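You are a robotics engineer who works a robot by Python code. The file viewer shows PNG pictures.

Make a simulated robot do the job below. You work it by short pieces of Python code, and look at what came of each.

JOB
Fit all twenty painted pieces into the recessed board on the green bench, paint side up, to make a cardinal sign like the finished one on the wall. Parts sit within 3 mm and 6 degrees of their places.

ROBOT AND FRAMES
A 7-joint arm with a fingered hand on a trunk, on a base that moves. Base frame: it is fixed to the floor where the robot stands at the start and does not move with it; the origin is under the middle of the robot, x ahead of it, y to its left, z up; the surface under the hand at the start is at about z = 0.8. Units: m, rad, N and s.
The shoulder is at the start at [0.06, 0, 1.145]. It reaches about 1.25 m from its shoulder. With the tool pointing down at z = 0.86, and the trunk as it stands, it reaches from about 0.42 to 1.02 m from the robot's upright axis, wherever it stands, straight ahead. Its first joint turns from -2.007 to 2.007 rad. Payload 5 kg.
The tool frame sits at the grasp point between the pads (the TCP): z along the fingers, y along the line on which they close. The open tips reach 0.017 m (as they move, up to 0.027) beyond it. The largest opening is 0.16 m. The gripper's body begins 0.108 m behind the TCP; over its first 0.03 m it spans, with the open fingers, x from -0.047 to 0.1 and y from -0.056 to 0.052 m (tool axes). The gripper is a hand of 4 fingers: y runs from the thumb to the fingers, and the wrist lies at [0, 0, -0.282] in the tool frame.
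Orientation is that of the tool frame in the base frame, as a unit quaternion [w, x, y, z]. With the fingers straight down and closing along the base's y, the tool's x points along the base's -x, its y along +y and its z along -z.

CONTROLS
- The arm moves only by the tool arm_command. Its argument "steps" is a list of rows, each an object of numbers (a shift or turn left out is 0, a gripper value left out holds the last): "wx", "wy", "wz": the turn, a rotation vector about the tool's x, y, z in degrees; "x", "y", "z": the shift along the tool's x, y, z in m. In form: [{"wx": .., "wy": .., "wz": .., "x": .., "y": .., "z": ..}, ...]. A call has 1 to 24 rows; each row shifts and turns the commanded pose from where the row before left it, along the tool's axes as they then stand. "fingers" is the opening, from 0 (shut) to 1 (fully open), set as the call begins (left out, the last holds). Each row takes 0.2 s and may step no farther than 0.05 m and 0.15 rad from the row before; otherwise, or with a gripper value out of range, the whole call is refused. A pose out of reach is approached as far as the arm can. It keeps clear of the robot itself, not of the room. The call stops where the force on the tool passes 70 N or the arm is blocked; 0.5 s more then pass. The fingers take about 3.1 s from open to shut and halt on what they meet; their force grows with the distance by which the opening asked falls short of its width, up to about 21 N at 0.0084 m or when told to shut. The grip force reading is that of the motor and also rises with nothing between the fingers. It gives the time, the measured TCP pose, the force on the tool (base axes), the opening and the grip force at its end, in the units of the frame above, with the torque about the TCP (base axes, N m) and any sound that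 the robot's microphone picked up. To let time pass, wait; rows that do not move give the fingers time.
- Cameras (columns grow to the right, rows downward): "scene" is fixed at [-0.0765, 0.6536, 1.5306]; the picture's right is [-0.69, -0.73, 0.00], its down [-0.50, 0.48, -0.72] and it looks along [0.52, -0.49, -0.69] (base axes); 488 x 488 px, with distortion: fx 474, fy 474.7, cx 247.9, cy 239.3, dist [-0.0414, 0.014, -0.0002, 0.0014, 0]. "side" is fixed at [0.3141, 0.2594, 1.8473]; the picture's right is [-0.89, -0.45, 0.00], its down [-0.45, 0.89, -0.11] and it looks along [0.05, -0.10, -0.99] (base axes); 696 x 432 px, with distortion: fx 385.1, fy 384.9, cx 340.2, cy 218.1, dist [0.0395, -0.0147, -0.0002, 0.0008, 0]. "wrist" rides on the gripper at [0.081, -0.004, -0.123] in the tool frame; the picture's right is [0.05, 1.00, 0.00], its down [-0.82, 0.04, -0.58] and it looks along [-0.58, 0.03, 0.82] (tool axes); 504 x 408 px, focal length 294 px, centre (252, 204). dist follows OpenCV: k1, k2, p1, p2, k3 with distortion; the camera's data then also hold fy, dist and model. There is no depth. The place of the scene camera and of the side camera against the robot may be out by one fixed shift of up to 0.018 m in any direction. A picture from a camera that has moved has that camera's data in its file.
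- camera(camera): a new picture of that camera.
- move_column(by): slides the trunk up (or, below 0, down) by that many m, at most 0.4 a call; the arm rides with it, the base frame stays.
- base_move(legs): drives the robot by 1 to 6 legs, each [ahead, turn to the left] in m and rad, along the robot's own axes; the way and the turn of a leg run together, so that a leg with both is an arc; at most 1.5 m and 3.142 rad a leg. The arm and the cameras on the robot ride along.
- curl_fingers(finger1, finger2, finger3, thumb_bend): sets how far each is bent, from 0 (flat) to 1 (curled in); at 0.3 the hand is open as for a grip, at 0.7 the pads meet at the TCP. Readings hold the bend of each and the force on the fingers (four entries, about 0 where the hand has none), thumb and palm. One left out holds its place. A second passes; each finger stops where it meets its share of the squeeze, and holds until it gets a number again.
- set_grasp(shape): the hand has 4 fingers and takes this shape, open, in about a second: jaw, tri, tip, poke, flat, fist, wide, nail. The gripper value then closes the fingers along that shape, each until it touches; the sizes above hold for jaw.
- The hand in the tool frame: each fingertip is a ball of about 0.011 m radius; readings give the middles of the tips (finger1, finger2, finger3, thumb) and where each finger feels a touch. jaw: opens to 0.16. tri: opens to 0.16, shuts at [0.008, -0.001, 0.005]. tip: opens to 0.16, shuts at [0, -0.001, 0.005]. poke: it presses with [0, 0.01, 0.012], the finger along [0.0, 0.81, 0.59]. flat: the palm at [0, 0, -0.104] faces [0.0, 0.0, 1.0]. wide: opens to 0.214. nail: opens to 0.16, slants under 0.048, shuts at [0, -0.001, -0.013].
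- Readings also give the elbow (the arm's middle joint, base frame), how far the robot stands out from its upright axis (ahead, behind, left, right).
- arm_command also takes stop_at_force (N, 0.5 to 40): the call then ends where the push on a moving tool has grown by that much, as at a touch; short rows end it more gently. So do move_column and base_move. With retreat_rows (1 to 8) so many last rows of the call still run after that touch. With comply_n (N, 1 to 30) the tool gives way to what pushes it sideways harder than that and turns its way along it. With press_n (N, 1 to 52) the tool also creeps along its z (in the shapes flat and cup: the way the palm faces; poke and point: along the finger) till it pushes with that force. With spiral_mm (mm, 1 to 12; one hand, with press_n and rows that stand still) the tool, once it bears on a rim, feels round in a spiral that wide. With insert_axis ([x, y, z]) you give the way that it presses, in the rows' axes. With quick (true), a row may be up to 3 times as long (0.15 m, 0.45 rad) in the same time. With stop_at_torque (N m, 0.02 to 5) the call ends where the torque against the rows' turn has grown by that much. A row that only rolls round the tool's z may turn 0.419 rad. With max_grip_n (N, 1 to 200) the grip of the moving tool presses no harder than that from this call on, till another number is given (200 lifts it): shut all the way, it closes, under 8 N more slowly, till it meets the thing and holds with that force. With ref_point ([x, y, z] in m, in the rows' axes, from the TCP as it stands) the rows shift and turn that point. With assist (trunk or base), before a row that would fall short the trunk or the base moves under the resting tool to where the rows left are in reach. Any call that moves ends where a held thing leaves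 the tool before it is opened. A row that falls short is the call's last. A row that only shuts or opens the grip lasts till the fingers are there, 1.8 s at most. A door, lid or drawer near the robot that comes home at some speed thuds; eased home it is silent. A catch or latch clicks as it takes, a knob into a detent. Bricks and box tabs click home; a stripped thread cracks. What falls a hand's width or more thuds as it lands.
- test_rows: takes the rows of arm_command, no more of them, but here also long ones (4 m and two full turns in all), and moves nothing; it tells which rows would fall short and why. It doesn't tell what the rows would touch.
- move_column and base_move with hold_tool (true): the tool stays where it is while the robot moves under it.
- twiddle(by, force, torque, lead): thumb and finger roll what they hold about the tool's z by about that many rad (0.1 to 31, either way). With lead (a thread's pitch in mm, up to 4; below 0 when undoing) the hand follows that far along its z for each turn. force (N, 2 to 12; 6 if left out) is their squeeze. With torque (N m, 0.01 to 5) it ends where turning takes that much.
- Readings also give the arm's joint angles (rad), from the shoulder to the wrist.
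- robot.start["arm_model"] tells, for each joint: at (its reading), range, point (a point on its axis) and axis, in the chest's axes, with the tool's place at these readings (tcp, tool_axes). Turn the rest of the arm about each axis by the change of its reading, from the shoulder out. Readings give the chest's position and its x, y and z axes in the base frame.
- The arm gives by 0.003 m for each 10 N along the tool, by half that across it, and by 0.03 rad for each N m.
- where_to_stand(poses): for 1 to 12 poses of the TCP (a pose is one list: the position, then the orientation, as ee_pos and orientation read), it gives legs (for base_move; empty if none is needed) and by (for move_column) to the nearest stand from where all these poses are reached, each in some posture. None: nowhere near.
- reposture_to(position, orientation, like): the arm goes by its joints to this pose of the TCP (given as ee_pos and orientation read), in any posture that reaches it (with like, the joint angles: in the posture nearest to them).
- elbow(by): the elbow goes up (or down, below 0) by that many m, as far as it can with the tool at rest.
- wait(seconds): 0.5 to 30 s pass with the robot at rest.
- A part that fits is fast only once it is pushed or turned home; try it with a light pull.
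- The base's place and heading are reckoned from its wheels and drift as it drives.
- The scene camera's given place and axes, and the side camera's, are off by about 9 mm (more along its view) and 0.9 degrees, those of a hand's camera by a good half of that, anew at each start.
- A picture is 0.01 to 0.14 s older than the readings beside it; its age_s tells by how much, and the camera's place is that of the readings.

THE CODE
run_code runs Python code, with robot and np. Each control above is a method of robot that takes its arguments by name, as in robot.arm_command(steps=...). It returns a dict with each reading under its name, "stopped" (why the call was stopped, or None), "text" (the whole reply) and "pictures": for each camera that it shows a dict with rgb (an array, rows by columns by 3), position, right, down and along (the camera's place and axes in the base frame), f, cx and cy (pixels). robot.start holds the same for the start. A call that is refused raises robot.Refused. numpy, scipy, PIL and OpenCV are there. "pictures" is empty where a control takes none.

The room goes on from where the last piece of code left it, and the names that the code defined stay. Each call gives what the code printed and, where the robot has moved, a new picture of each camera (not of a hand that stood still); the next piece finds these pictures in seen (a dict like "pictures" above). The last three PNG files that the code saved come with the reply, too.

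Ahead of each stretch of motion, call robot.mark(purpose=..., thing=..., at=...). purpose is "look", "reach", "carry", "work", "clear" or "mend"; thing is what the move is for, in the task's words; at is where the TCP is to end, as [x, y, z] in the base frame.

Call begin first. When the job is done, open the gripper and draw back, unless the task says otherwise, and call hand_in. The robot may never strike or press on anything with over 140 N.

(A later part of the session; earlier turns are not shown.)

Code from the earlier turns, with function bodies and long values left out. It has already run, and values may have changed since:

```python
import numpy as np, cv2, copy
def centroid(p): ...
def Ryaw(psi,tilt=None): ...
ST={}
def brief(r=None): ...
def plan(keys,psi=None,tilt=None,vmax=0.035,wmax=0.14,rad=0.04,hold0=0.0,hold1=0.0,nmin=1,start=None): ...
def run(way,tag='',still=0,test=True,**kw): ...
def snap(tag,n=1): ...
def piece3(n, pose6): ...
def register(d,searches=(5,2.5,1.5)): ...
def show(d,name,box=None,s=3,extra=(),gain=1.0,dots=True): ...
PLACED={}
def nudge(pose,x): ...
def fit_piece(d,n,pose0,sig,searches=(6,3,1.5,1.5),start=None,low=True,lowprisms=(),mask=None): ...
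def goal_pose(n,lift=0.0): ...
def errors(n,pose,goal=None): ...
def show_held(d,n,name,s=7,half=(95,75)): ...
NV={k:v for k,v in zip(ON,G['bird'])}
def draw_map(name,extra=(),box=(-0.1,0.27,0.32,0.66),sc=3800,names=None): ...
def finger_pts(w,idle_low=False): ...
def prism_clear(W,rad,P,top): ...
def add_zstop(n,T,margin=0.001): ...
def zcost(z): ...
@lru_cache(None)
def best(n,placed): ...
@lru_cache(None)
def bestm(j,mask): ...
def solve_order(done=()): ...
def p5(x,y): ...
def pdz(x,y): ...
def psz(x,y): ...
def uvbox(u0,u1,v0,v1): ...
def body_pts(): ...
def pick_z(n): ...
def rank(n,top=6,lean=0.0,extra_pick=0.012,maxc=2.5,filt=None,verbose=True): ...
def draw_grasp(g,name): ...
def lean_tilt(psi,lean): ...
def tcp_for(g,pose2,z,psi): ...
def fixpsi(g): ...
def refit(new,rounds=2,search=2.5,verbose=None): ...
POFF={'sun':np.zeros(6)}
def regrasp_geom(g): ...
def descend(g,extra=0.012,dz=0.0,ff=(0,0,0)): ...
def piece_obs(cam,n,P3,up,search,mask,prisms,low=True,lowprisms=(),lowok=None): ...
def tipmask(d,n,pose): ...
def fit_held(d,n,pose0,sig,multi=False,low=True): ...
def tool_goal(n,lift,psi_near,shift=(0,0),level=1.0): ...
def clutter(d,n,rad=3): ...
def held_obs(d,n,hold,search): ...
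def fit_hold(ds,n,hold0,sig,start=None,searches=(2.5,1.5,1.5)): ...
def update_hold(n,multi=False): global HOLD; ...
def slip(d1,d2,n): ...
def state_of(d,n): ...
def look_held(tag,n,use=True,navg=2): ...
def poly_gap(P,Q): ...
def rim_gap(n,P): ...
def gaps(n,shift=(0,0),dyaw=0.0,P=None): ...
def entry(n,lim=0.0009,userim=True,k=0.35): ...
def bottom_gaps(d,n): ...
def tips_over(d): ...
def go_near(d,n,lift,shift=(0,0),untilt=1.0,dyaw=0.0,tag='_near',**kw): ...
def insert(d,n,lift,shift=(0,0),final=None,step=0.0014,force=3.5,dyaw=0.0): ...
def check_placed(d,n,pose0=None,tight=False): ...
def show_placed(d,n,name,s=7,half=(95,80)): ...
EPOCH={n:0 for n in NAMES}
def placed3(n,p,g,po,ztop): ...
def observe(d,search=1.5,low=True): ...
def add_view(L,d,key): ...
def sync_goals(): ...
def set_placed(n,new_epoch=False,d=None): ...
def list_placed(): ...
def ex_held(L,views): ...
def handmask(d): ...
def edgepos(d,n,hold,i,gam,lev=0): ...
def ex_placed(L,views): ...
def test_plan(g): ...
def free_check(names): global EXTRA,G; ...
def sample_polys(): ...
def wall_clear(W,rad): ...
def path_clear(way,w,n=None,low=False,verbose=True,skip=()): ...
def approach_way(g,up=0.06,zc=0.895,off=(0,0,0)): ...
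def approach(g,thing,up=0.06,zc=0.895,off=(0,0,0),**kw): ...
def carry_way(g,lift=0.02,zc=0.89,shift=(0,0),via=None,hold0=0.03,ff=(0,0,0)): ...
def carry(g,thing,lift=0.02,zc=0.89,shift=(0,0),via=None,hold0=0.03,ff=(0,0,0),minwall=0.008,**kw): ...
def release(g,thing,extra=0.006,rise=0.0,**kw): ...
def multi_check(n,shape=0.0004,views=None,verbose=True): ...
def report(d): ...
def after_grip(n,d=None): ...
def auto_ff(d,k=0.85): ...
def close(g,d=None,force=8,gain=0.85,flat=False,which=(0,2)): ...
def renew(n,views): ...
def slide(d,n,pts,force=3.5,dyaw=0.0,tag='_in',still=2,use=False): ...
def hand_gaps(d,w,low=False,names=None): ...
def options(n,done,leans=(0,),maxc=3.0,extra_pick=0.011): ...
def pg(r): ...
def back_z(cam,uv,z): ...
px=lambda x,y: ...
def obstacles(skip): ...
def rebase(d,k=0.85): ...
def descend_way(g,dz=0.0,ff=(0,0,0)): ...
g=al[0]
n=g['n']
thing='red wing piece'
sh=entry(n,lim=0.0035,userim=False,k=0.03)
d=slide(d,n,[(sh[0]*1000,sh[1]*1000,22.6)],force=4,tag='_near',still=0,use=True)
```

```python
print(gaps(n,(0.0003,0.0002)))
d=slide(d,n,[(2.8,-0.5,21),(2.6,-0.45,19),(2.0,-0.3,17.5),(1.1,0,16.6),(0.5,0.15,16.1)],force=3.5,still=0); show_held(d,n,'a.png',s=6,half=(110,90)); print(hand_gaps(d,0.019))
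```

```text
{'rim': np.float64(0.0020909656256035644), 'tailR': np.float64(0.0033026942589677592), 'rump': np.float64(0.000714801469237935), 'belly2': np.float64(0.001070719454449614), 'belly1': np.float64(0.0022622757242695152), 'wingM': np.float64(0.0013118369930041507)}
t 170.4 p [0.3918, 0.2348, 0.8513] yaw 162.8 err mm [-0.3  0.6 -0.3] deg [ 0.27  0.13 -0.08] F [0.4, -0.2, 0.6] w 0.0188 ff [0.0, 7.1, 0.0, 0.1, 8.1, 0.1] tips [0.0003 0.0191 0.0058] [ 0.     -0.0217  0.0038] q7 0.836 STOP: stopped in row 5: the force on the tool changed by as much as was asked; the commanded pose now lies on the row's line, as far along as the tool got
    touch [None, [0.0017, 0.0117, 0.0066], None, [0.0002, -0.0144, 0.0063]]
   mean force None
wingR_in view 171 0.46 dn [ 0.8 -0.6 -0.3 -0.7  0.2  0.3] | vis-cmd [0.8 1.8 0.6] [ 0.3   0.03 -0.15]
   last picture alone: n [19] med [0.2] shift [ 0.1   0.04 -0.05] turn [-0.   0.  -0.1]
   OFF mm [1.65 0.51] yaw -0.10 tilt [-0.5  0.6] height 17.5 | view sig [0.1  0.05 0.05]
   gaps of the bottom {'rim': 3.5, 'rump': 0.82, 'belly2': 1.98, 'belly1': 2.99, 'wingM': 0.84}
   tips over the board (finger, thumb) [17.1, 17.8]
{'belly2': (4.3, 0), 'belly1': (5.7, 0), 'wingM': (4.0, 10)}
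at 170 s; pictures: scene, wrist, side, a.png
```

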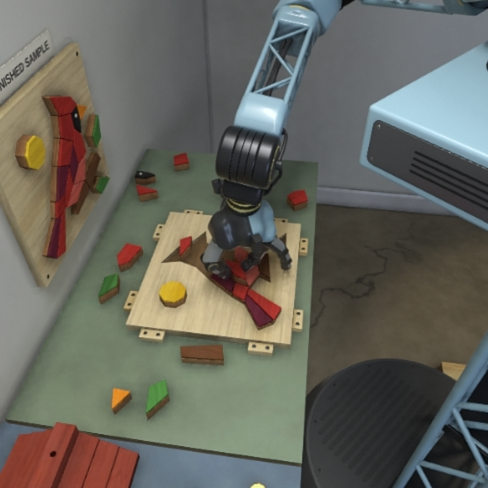

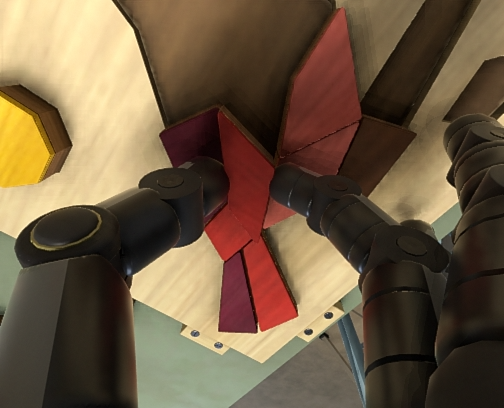

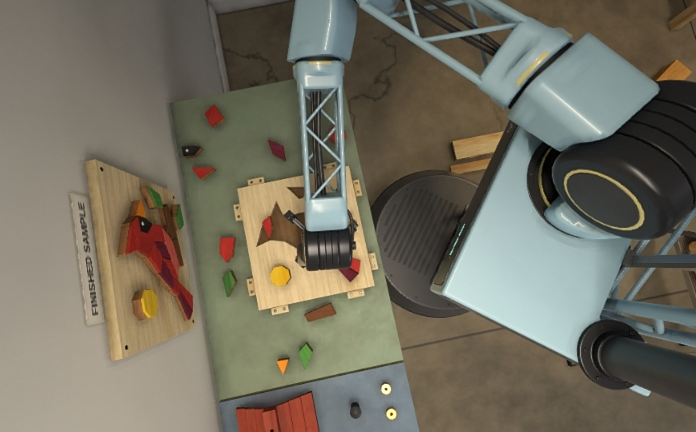

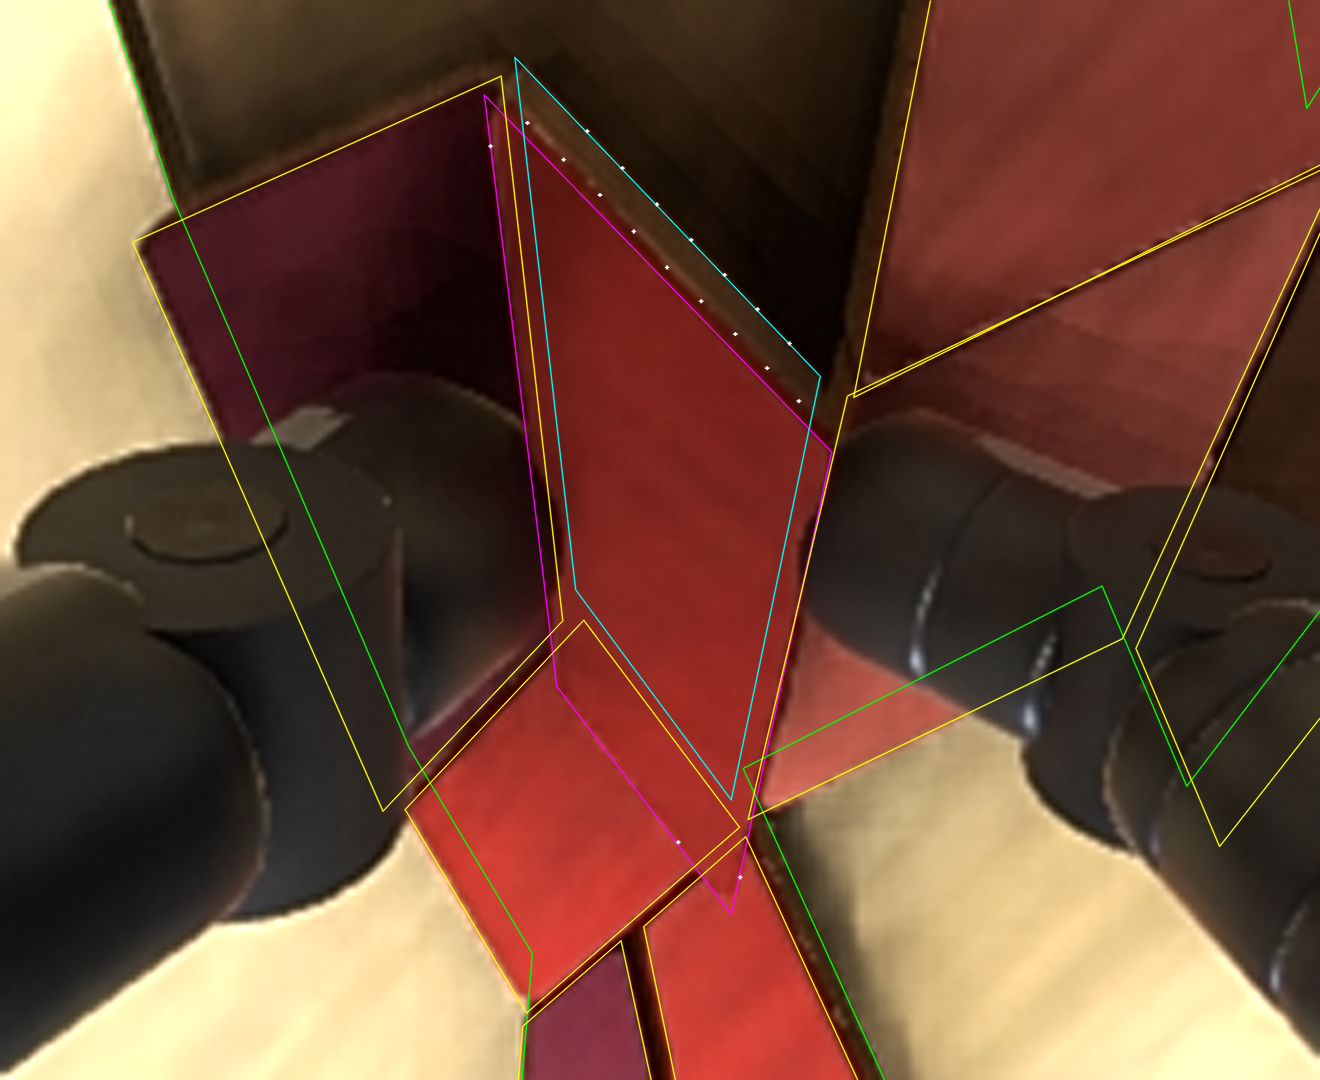

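```python
d=slide(d,n,[(0.2,0.1,17.6)],force=4,tag='_trim',still=0); show_held(d,n,'a.png',s=6,half=(110,90))
```

```text
t 171.0 p [0.3929, 0.2353, 0.8516] yaw 162.8 err mm [ 1.1  1.1 -1.2] deg [ 0.27  0.13 -0.18] F [0.9, 0.8, 0.5] w 0.0188 ff [0.1, 6.9, 0.1, 0.0, 7.4, 0.1] tips [0.0003 0.0191 0.0058] [ 0.0006 -0.0229  0.004 ] q7 0.838  
    touch [None, [0.0004, 0.0098, 0.0066], None, [0.0012, -0.0133, 0.0047]]
   mean force None
wingR_trim view 171 0.45 dn [-0.4 -0.4 -1.  -0.6 -0.8  0.8] | vis-cmd [ 0.4  1.3 -0.5] [ 0.29  0.03 -0.25]
   last picture alone: n [17] med [0.13] shift [ 0.06  0.05 -0.  ] turn [-0.   0.1 -0.1]
   OFF mm [ 1.04 -0.06] yaw -0.10 tilt [-0.6  0.6] height 17.6 | view sig [0.1  0.05 0.05]
   gaps of the bottom {'rim': 2.74, 'rump': 1.17, 'belly2': 1.2, 'belly1': 2.23, 'wingM': 1.51}
   tips over the board (finger, thumb) [17.2, 17.7]
at 171 s; pictures: scene, wrist, side, a.png
```

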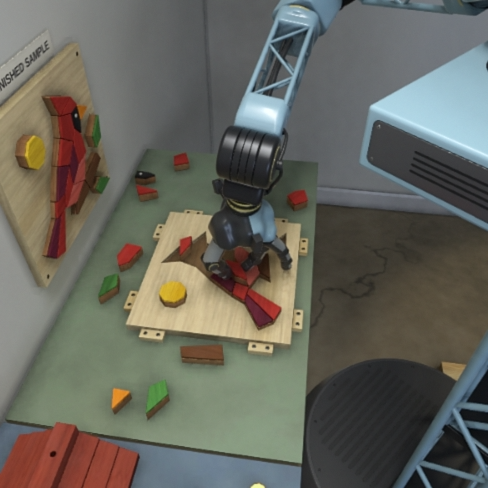

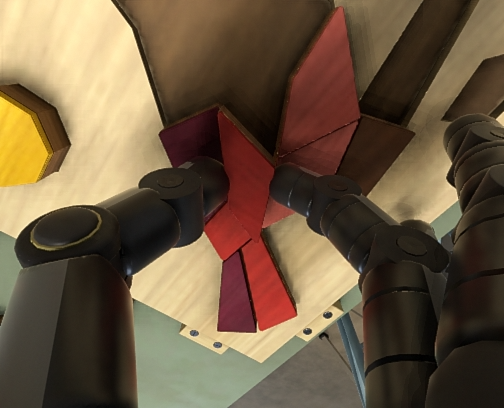

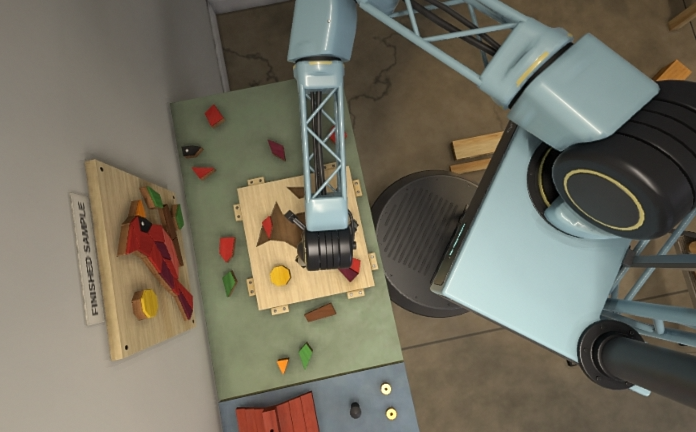

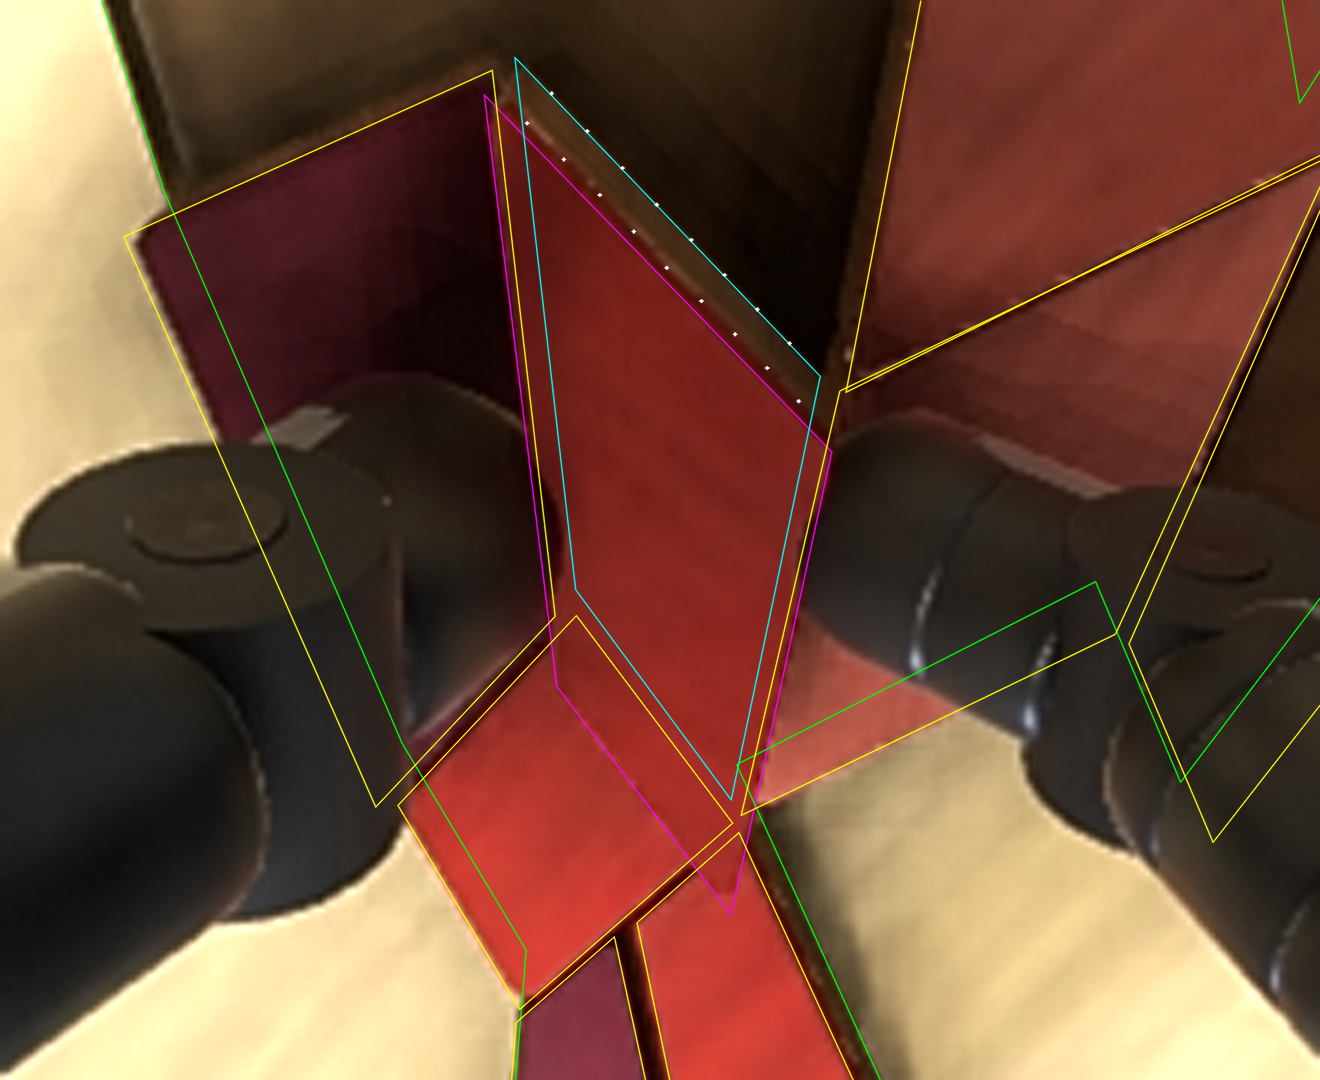

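```python
d=release(g,thing,extra=0.006); show_placed(d,n,'a.png',s=6,half=(110,90))
ps,o,info=fit_piece(d,'wingM',PLACED['wingM'],[.002,.002,.00002,.0002,.0002,.04],searches=(4,2.5,1.5,1.5),low=False); print(info['n'],info['med'],errors('wingM',ps))
```

```text
open to 0.0308
t 172.5 p [0.393, 0.2353, 0.8515] yaw 162.8 err mm [ 1.2  1.1 -1.3] deg [ 0.27  0.13 -0.18] F [-0.4, 0.0, 0.5] w 0.0334 ff [0.0, 0.1, 0.0, 0.0, 0.2, 0.0] tips [0.0003 0.0258 0.0064] [-0.0004 -0.0301  0.0044] q7 0.838  
   bend [0.04, 0.62, 0.03, 0.61]
wingR_free view 191 0.5 dn [-0.4 -0.3 -0.9 -0.4 -0.6  0.9] | vis-cmd [ 0.4  1.2 -0.7] [ 0.23  0.04 -0.26]
   free fit: n 33 med 0.41 off [ 3.14 -1.88] yaw 2.18 tilt [1.4 3.5] height -0.3 sig [0.2 0.1 0.4] [1.9 1.  0.2]
   flat fit: n 33 med 0.71 off [ 4.23 -2.29] yaw 1.63 sig [0.08 0.03]
   gaps {'rim': 4.85, 'belly2': -0.4, 'belly1': 1.81, 'wingM': 2.03}
16 1.4607326346716252 (array([-0.4796, -0.1195]), np.float64(1.8783036750406419), array([0.    , 0.0002]), np.float64(0.0008384186928056536))
at 173 s; pictures: scene, wrist, side, a.png
```

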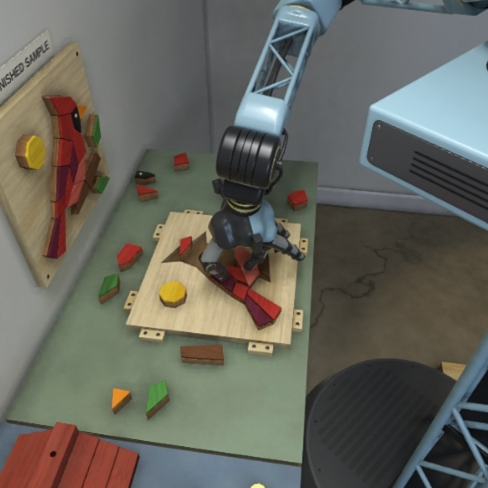

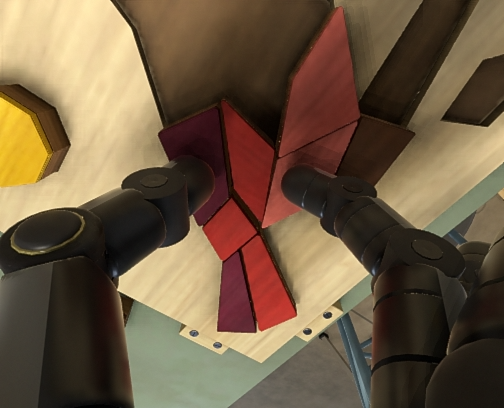

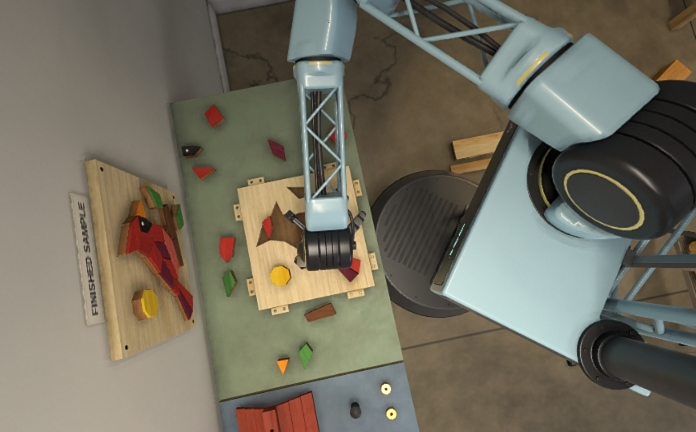

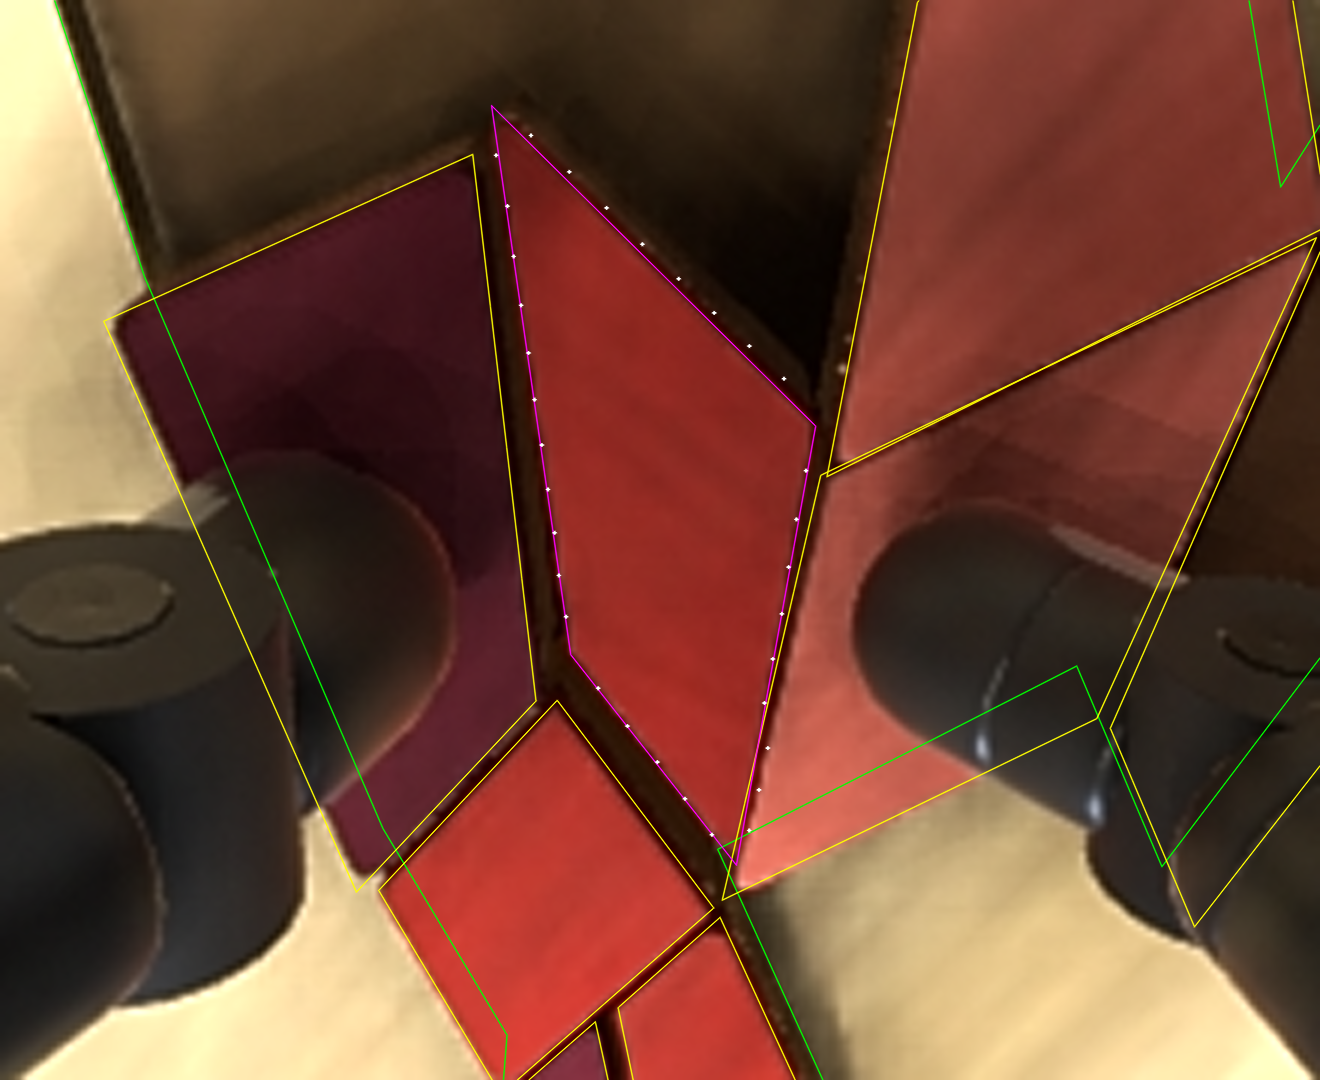

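```python
src='''
def thumb_low(R,tips):
    c=[tips[3]+np.array([x,-0.004,0.0137]) for x in (-0.008,0.008)]; return min(c,key=lambda q:(R@q)[2])
def touch_top(n,thing,d,at=None,psi=None,lean=None,roll=3.0,up=0.003,force=2.5,purpose='mend'):
    rebase(d,1.0); psi=ST['psi'] if psi is None else psi
    t=Ryaw(ST['psi']).T@ST['tilt']; ly=t[1] if lean is None else lean
    tilt=Ryaw(psi)@np.array([-roll,ly,0.]); R=Ryaw(psi,tilt); assert (R@[0,1,0])[2]>0
    P=piece3(n,PLACED[n]); c=np.r_[centroid(P[:,:2]) if at is None else at,P[0,2]]; p=c-R@thumb_low(R,ST['tips'])
    robot.mark(purpose=purpose,thing=thing,at=[float(v) for v in p]); cp=ST['cp']; zc=max(cp[2],p[2])+up
    way=plan([[cp[0],cp[1],zc],[p[0],p[1],zc],p+[0,0,0.002]],psi=psi,tilt=tilt,vmax=0.016,rad=0.003)
    run(way,n+' over'); brief()
    r=run([(p+[0,0,z],psi,tilt) for z in (0.001,0,-0.001,-0.002,-0.003)],n+' touch',stop_at_force=force); brief()
    d=snap(n+'_touch',2); register(d,(4,2,1.5)); report(d); rebase(d,1.0); return d
def drag(n,vec,press=3.0,nrows=3):
    way=[(ST['cp']+np.r_[vec,0]*(k+1)/nrows,ST['psi'],ST['tilt']) for k in range(nrows)]
    r=run(way,n+' drag',press_n=press); brief(); EPOCH[n]+=1
    POFF[n][:2]+=vec; PLACED[n]=nudge(goal_pose(n),POFF[n]); d=snap(n+'_drag',3); register(d,(4,2,1.5)); report(d); rebase(d,1.0)
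    check_placed(d,n); set_placed(n,d=d); return d
'''
open('lib30.py','w').write(src); exec(src)
EPOCH['wingM']+=0
d=touch_top('wingR',thing,d); show(d,'a.png',(60,0,440,330),4)
```

```text
t 173.7 p [0.392, 0.2017, 0.8544] yaw 162.8 err mm [-0.4 -0.  -0.3] deg [ 0.05 -0.12  0.41] F [0.1, -0.7, 0.1] w 0.0318 ff [0.0, 0.1, 0.0, 0.0, 0.1, 0.0] tips [0.0003 0.0258 0.0064] [-0.0002 -0.0287  0.0035] q7 0.813  
t 174.9 p [0.3923, 0.2019, 0.854] yaw 162.8 err mm [-0.1  0.2  4.3] deg [ 0.05 -0.12  0.41] F [-0.5, -0.4, 2.3] w 0.0301 ff [0.0, 0.0, 0.1, 0.0, 2.0, 0.1] tips [0.0003 0.0258 0.0064] [-0.0002 -0.0287  0.0035] q7 0.813 STOP: stopped in row 4: the force on the tool changed by as much as was asked; the commanded pose now lies on the row's line, as far along as the tool got
    touch [None, None, None, [-0.0084, -0.0308, 0.0187]]
wingR_touch view 190 0.59 dn [-0.7 -0.9 -0.2 -1.2 -0.7  0.1] | vis-cmd [-0.8  0.4  4.2] [ 0.07 -0.13  0.49]
at 175 s; pictures: scene, wrist, side, a.png
```

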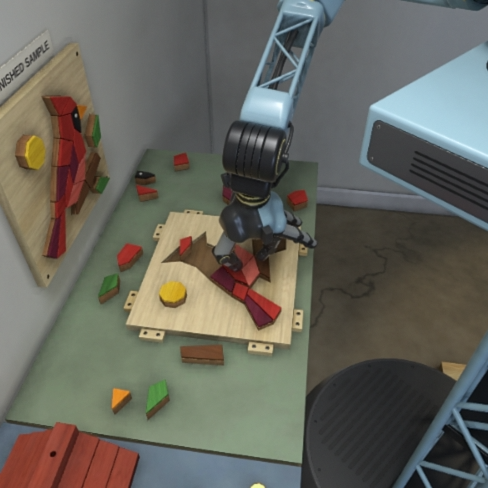

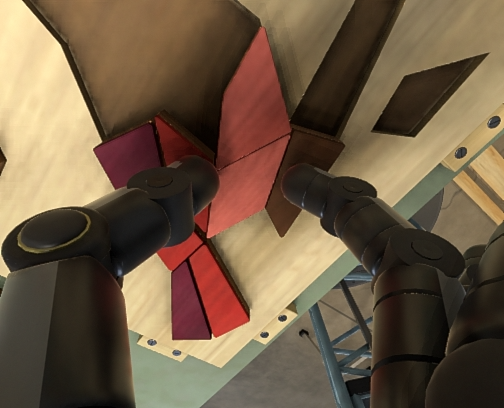

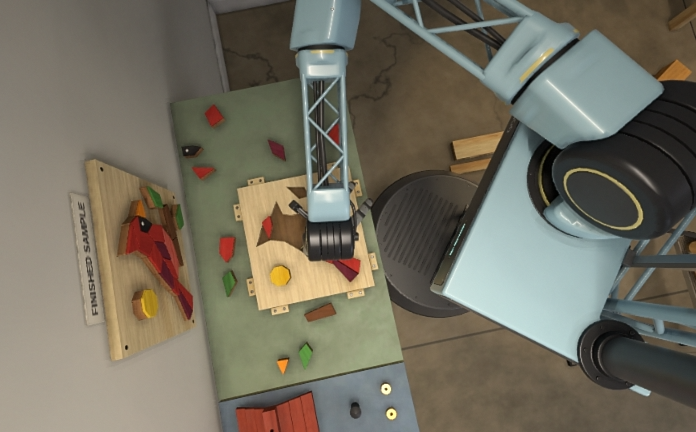

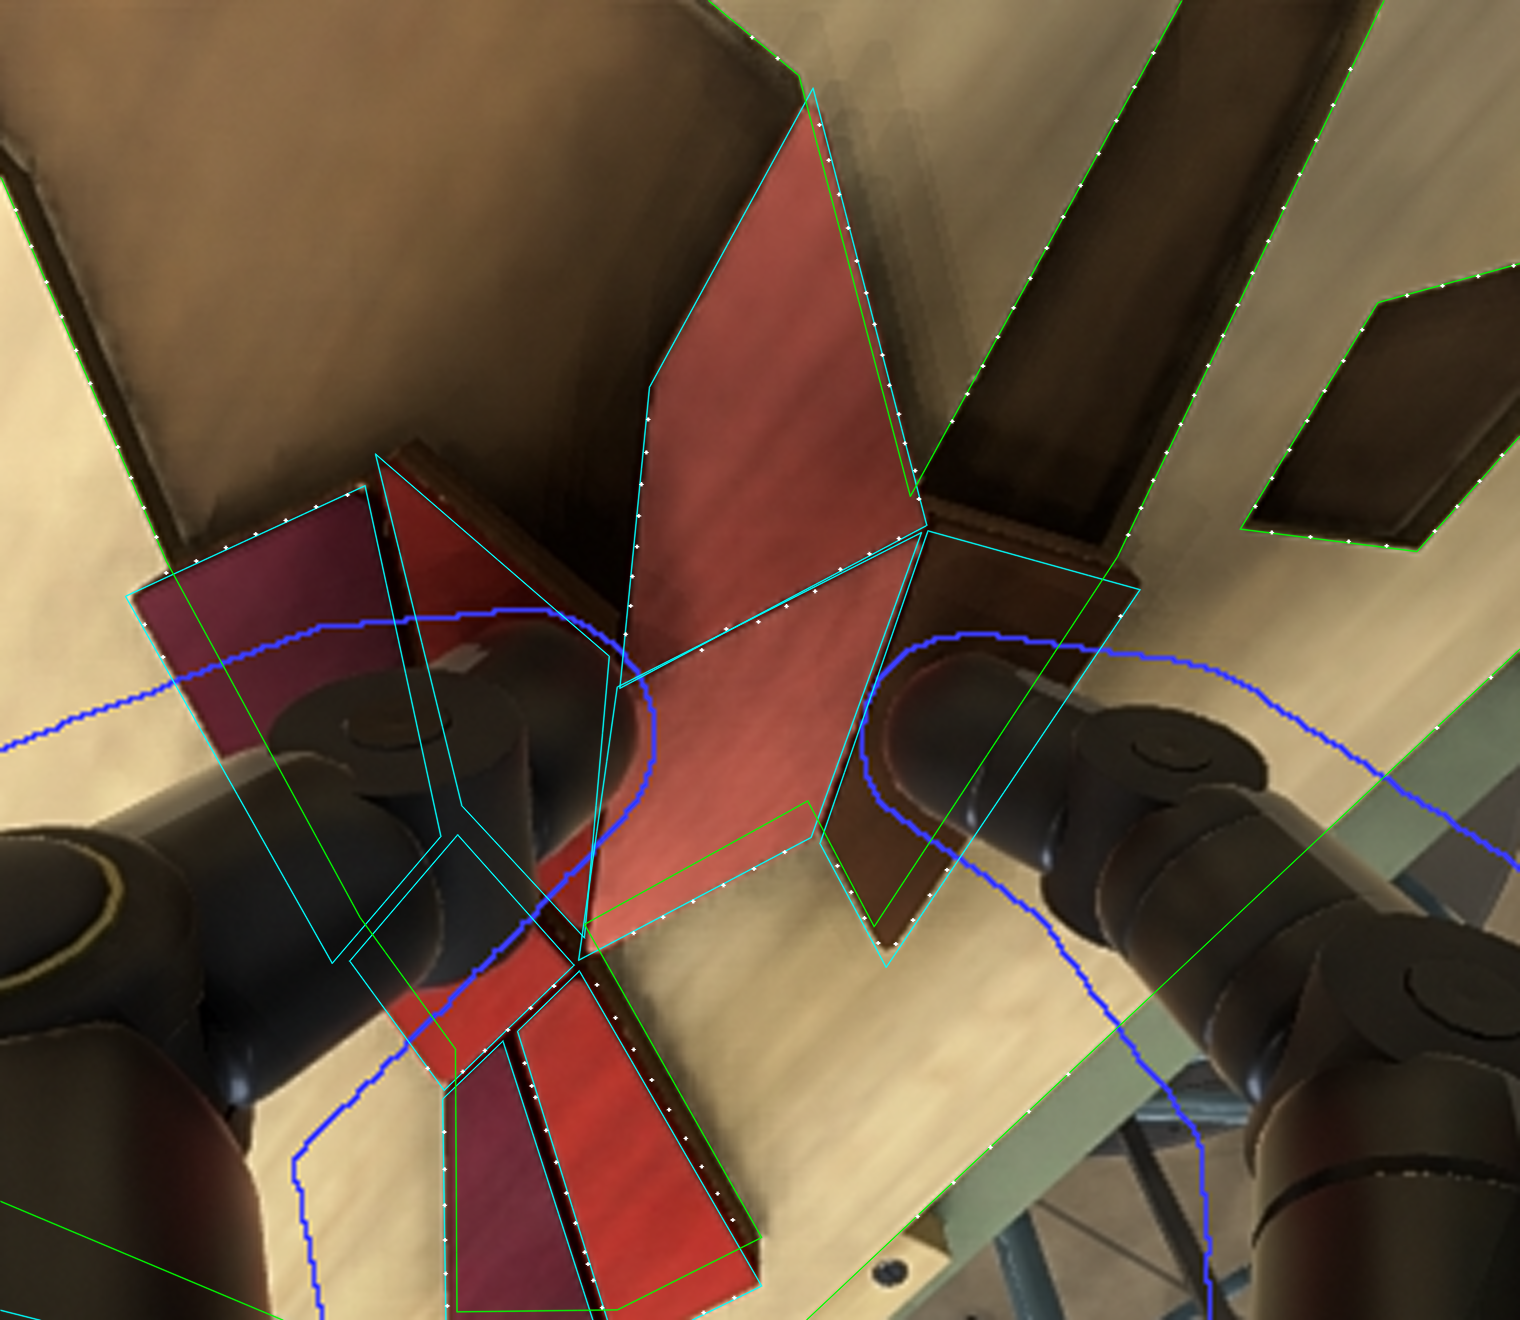

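```python
d=drag('wingR',np.array([-0.0044,0.0024]),press=2.5); print(ST['r']['text'][:400]); show(d,'a.png',(60,60,300,280),6,gain=1.3)
```

```text
t 176.0 p [0.3867, 0.2043, 0.8534] yaw 162.8 err mm [-0.5 -0.3 -0.4] deg [ 0.2  -0.02 -0.06] F [0.5, -0.1, 2.5] w 0.0305 ff [0.1, 0.0, 0.1, 0.0, 2.1, 0.0] tips [0.0003 0.0258 0.0064] [-0.0002 -0.0287  0.0035] q7 0.826  
    touch [None, None, None, [-0.0086, -0.0307, 0.019]]
wingR_drag view 189 0.59 dn [-0.3 -1.  -0.9 -1.7 -0.1 -0.6] | vis-cmd [-0.  -0.8 -0. ] [ 0.07 -0.04 -0.05]
   free fit: n 14 med 0.41 off [ 3.62 -1.62] yaw 2.07 tilt [ 1.  -0.4] height -0.8 sig [0.2 0.6 1.9] [1.9 2.2 0.6]
   flat fit: n 14 med 0.45 off [ 3.52 -2.18] yaw 2.24 sig [0.11 0.12]
   gaps {'rim': 4.08, 'belly2': -0.92, 'belly1': 1.76, 'wingM': 1.61}
t: 176.0
ee_pos: [0.3867, 0.2043, 0.8534]
orientation: [0.034, 0.986, -0.147, 0.069]
ft_force: [0.5, -0.1, 2.5]
wrist_torque: [0.06, -0.02, -0.06]
grip_width: 0.0305
gripper_force: 0.2
shape: tip
bend: [0.01, 0.62, 0.02, 0.63]
finger forces: [0.1, 0.0, 0.1, 0.0, 2.1, 0.0]
fingertips: [[0.0305, 0.1248, -0.0149], [0.0003, 0.0258, 0.0064], [-0.0301, 0.1238, -0.0153], [-0.0002, -0.0287, 0.0035]]
touch
at 176 s; pictures: scene, wrist, side, a.png
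```

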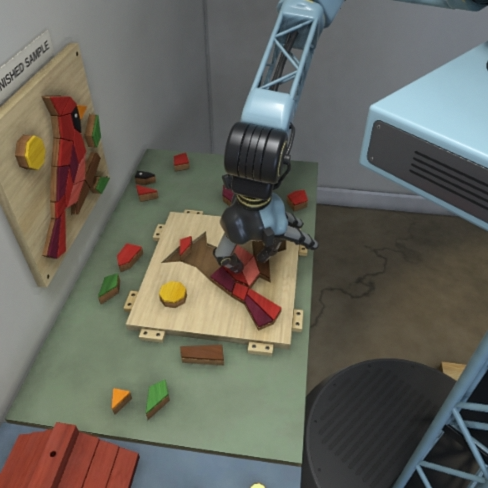

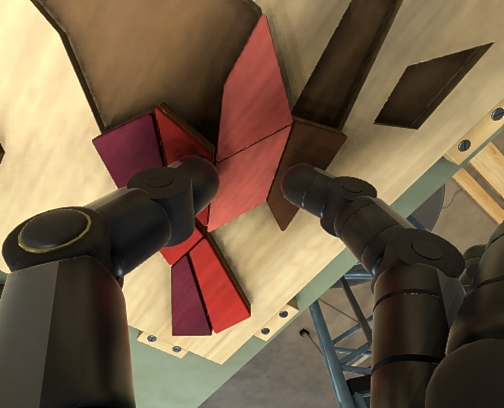

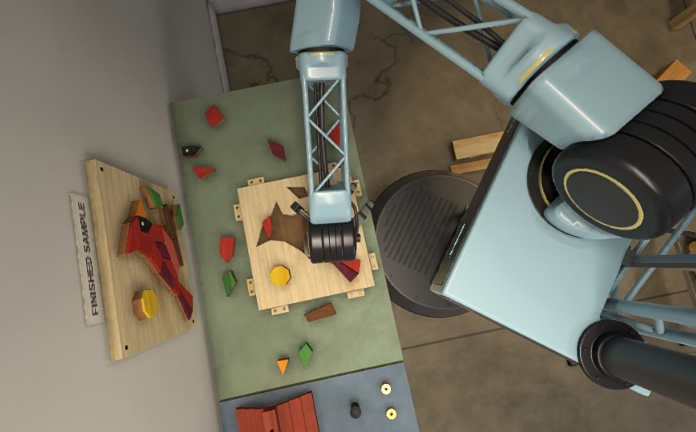

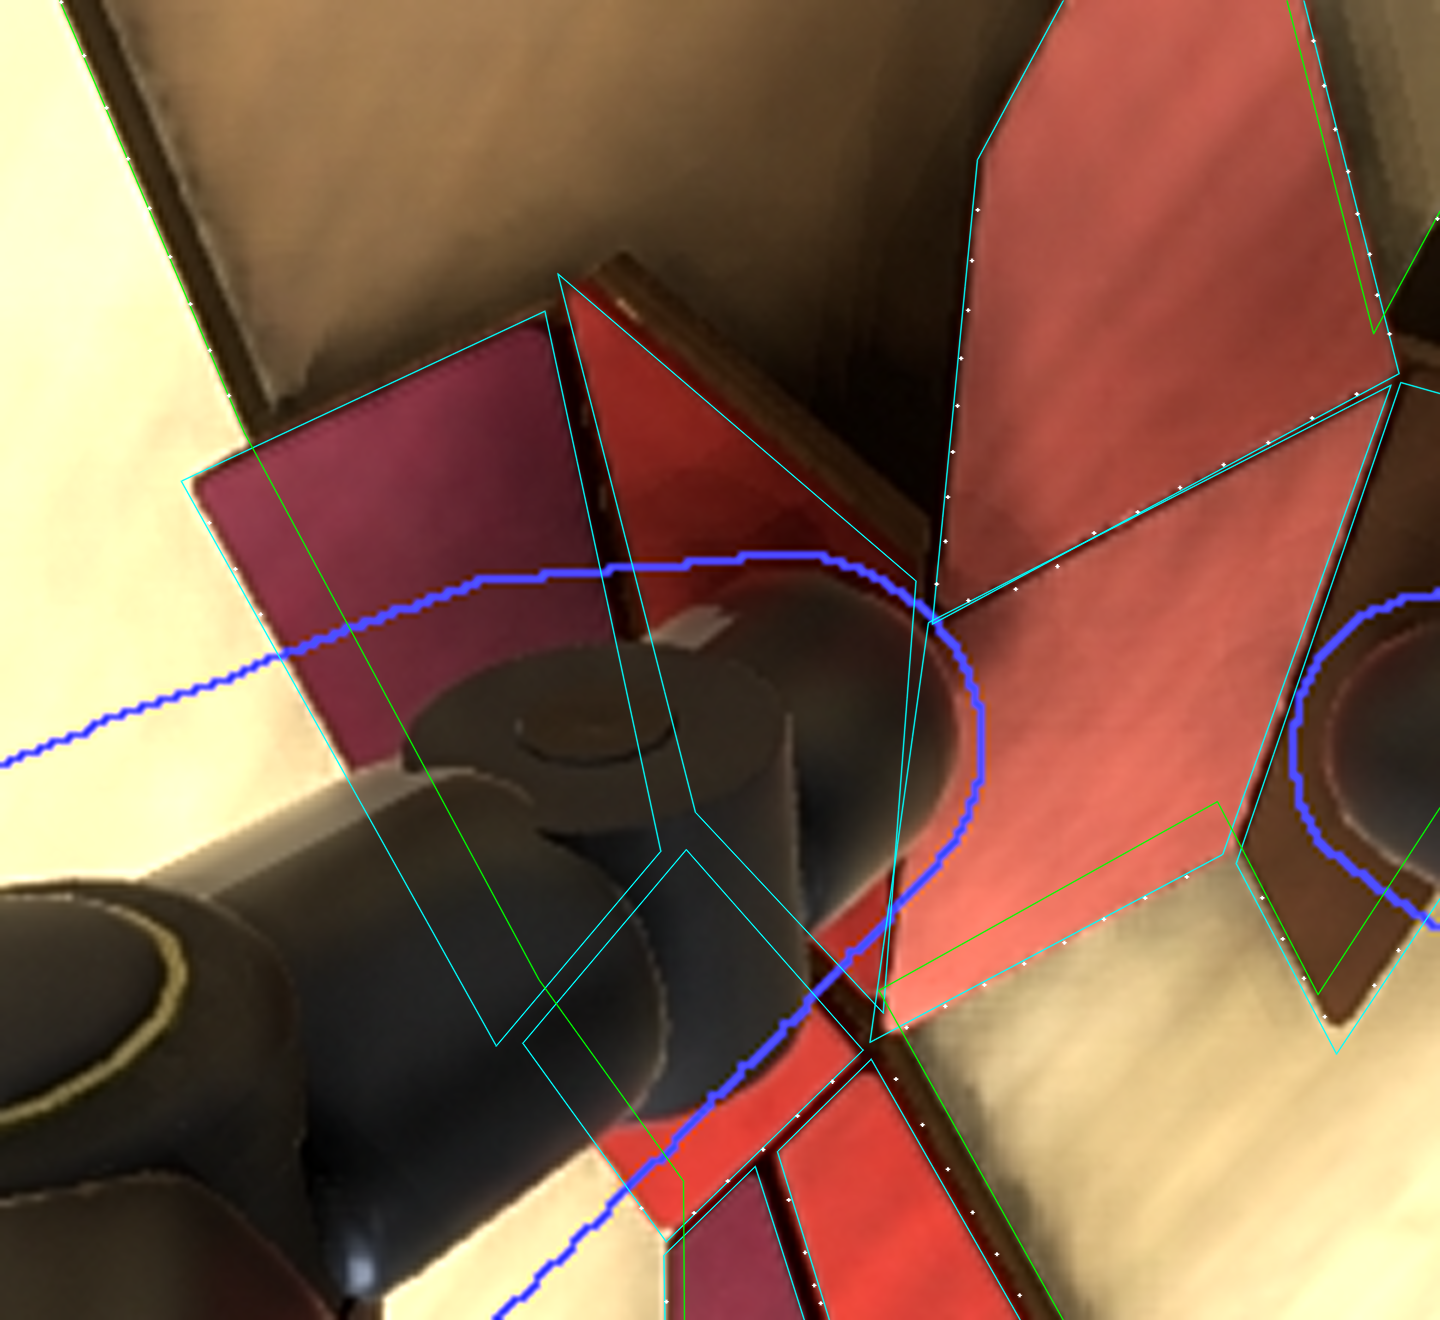

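```python
n='wingR'
def gaps_at(p,R,w,low=False):
    pts,rad=finger_pts(w,low); W=pts@R.T+p; out={}
    for m,Q,tp in obstacles(None):
        c=prism_clear(W,rad,Q,tp)
        if c.min()<0.006: out[m]=(round(float(c.min()*1000),1),int(c.argmin()))
    return out
P=piece3(n,PLACED[n]); k=int(np.argmin(np.linalg.norm(P[:,:2]-NV['X4'],axis=1))); tip=P[k]; Pg=piece3(n,goal_pose(n)); print(tip,(tip-Pg[k])*1000)
psi=ST['psi']; tilt=Ryaw(psi)@np.array([2.0,4.0,0.]); R=Ryaw(psi,tilt); print('finger side up',(R@[0,1,0])[2])
fc=ST['tips'][1]; nrm=np.array([np.cos(np.radians(-27)),np.sin(np.radians(-27)),0]); bis=np.array([np.cos(np.radians(11)),np.sin(np.radians(11)),0])
c0=tip-0.002*bis+0.011*nrm+[0,0,0.0005]; c1=Pg[k]+[0,0.0005,0]-0.002*bis+0.011*nrm+[0,0,0.0005]; dirn=(c1-c0)/np.linalg.norm(c1-c0)
pa=c0-dirn*0.006-R@fc; pb=c1-R@fc; print((c1-c0)*1000,pa,pb,ST['cp'])
print(gaps_at(pa,R,0.0315)); print(gaps_at(pb,R,0.0315))
ex=[]; an=np.linspace(0,6.28,30); pts,rad=finger_pts(0.0315)
for p_ in (pa,pb):
    W=pts@R.T+p_
    for j in (0,10,20,23): ex.append((W[j,:2]+rad[j]*np.c_[np.cos(an),np.sin(an)],(0,160,160)))
draw_map('a.png',ex+[(piece3(m,PLACED[m])[:,:2],(0,160,0)) for m in PLACED],(-0.01,0.21,0.36,0.56),6000,[m for m in PLACED])
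```

```text
[0.4336 0.2402 0.8318] [ 3.3844 -0.5368  0.    ]
finger side up -0.03487115198890552
[-3.3844  1.0368  0.    ] [0.4539 0.2578 0.8395] [0.4448 0.2606 0.8395] [0.3872 0.2038 0.8538]
{'board': (4.1, 0), 'branchL': (5.5, 23), 'wingR': (4.0, 0)}
{'board': (4.1, 0), 'wingR': (-5.0, 0), 'belly1': (5.6, 4), 'wingM': (-2.0, 0)}
at 176 s; pictures: a.png
```

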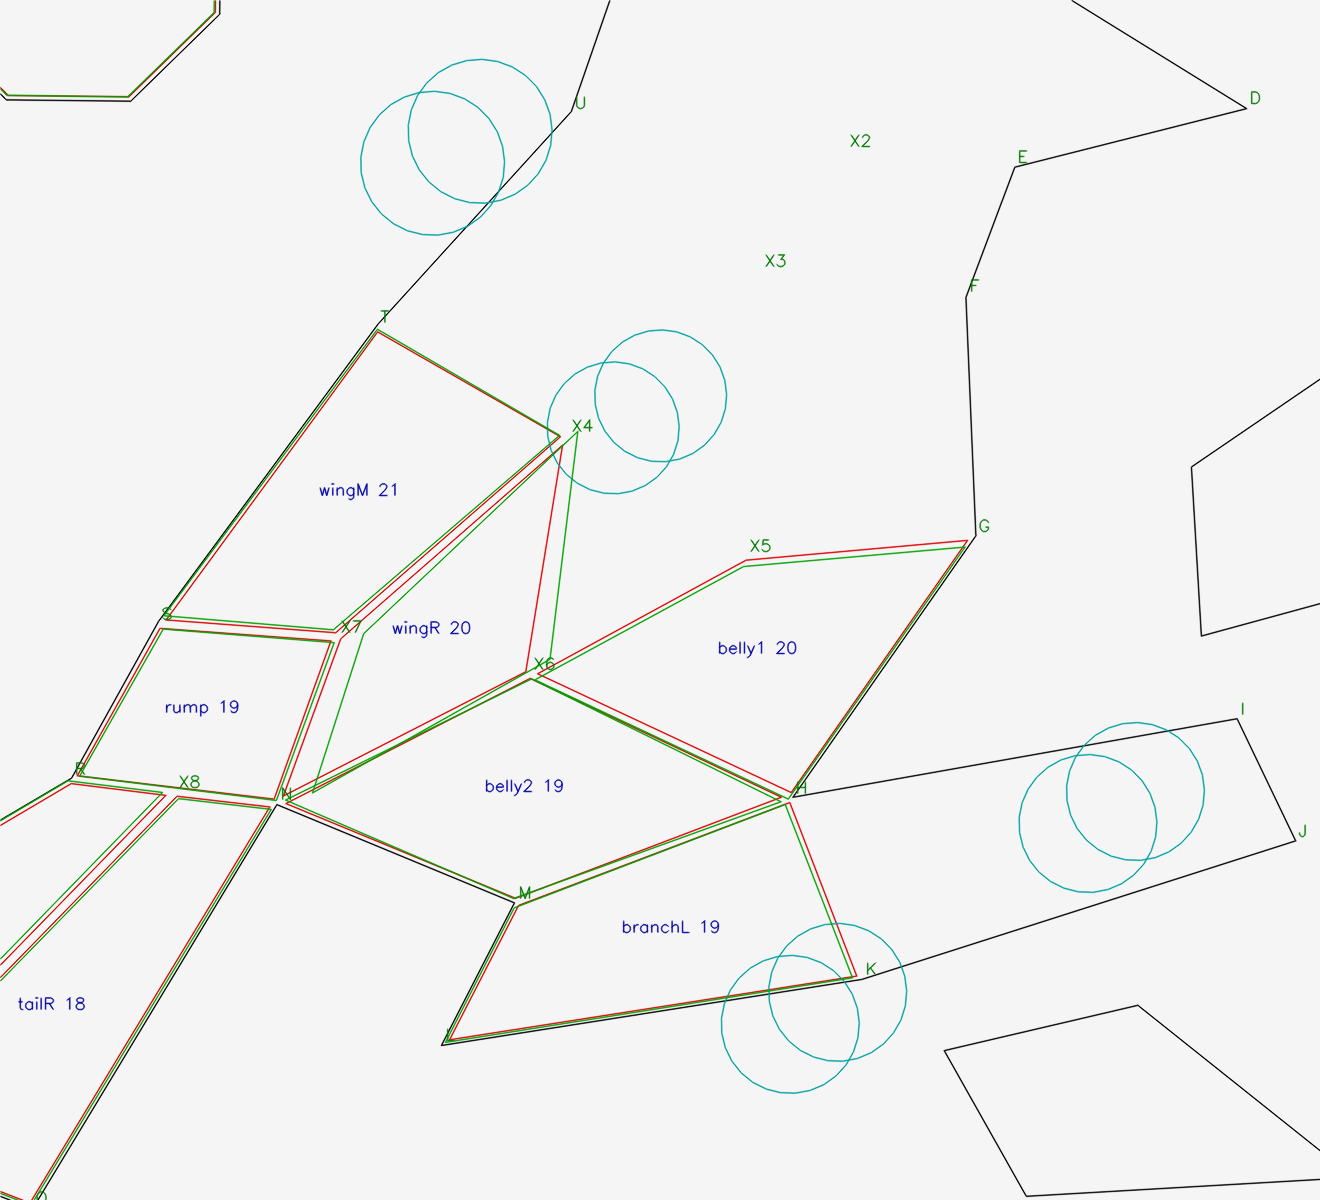

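```python
nrm=np.array([np.cos(np.radians(-40)),np.sin(np.radians(-40)),0])
c0=tip-0.002*bis+0.011*nrm+[0,0,0.0]; c1=Pg[k]+[0.0002,0.0008,0]-0.002*bis+0.0112*nrm+[0,0,0.0]; dirn=(c1-c0)/np.linalg.norm(c1-c0)
pa=c0-dirn*0.006-R@fc; pb=c1-R@fc; print((c1-c0)*1000,gaps_at(pa,R,0.0315),gaps_at(pb,R,0.0315))
robot.mark(purpose='mend',thing=thing,at=[float(v) for v in pb]); cp=ST['cp']
way=plan([cp+[0,0,0.005],np.r_[pa[:2]-dirn[:2]*0.003,cp[2]+0.005],pa],psi=psi,tilt=tilt,vmax=0.022,rad=0.004,hold0=0.004,hold1=0.01)
path_clear(way,0.0315,None)
run(way,'wingR behind'); brief(); d=snap('wingR_behind',2); register(d,(4,2,1.5)); report(d); rebase(d,1.0); show(d,'a.png',(120,60,420,330),5,gain=1.3)
```

```text
[-3.0312  1.2082  0.    ] {'board': (3.6, 0), 'branchL': (5.6, 23), 'wingR': (4.1, 0), 'belly1': (4.1, 4)} {'board': (3.6, 0), 'wingR': (-4.1, 0), 'belly1': (3.9, 4), 'wingM': (-1.2, 0)}
   path of 7 rows, opening 32: fingers-wall 193 (row 6), body-wall 196 (row 6), things 3.6 (board, row 7)
t 177.8 p [0.451, 0.2568, 0.8368] yaw 162.9 err mm [-1.4  1.6 -2.2] deg [-0.31  0.29 -0.24] F [-0.6, 0.3, 0.5] w 0.0309 ff [0.1, 0.0, 0.1, 0.1, 0.0, 0.0] tips [0.0003 0.0258 0.0064] [-0.0002 -0.0287  0.0035] q7 0.646  
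wingR_behind view 191 0.52 dn [-1.1 -0.6  0.3  0.6  0.7 -0. ] | vis-cmd [-0.9  1.1 -2. ] [-0.31  0.31 -0.19]
at 178 s; pictures: scene, wrist, side, a.png
```

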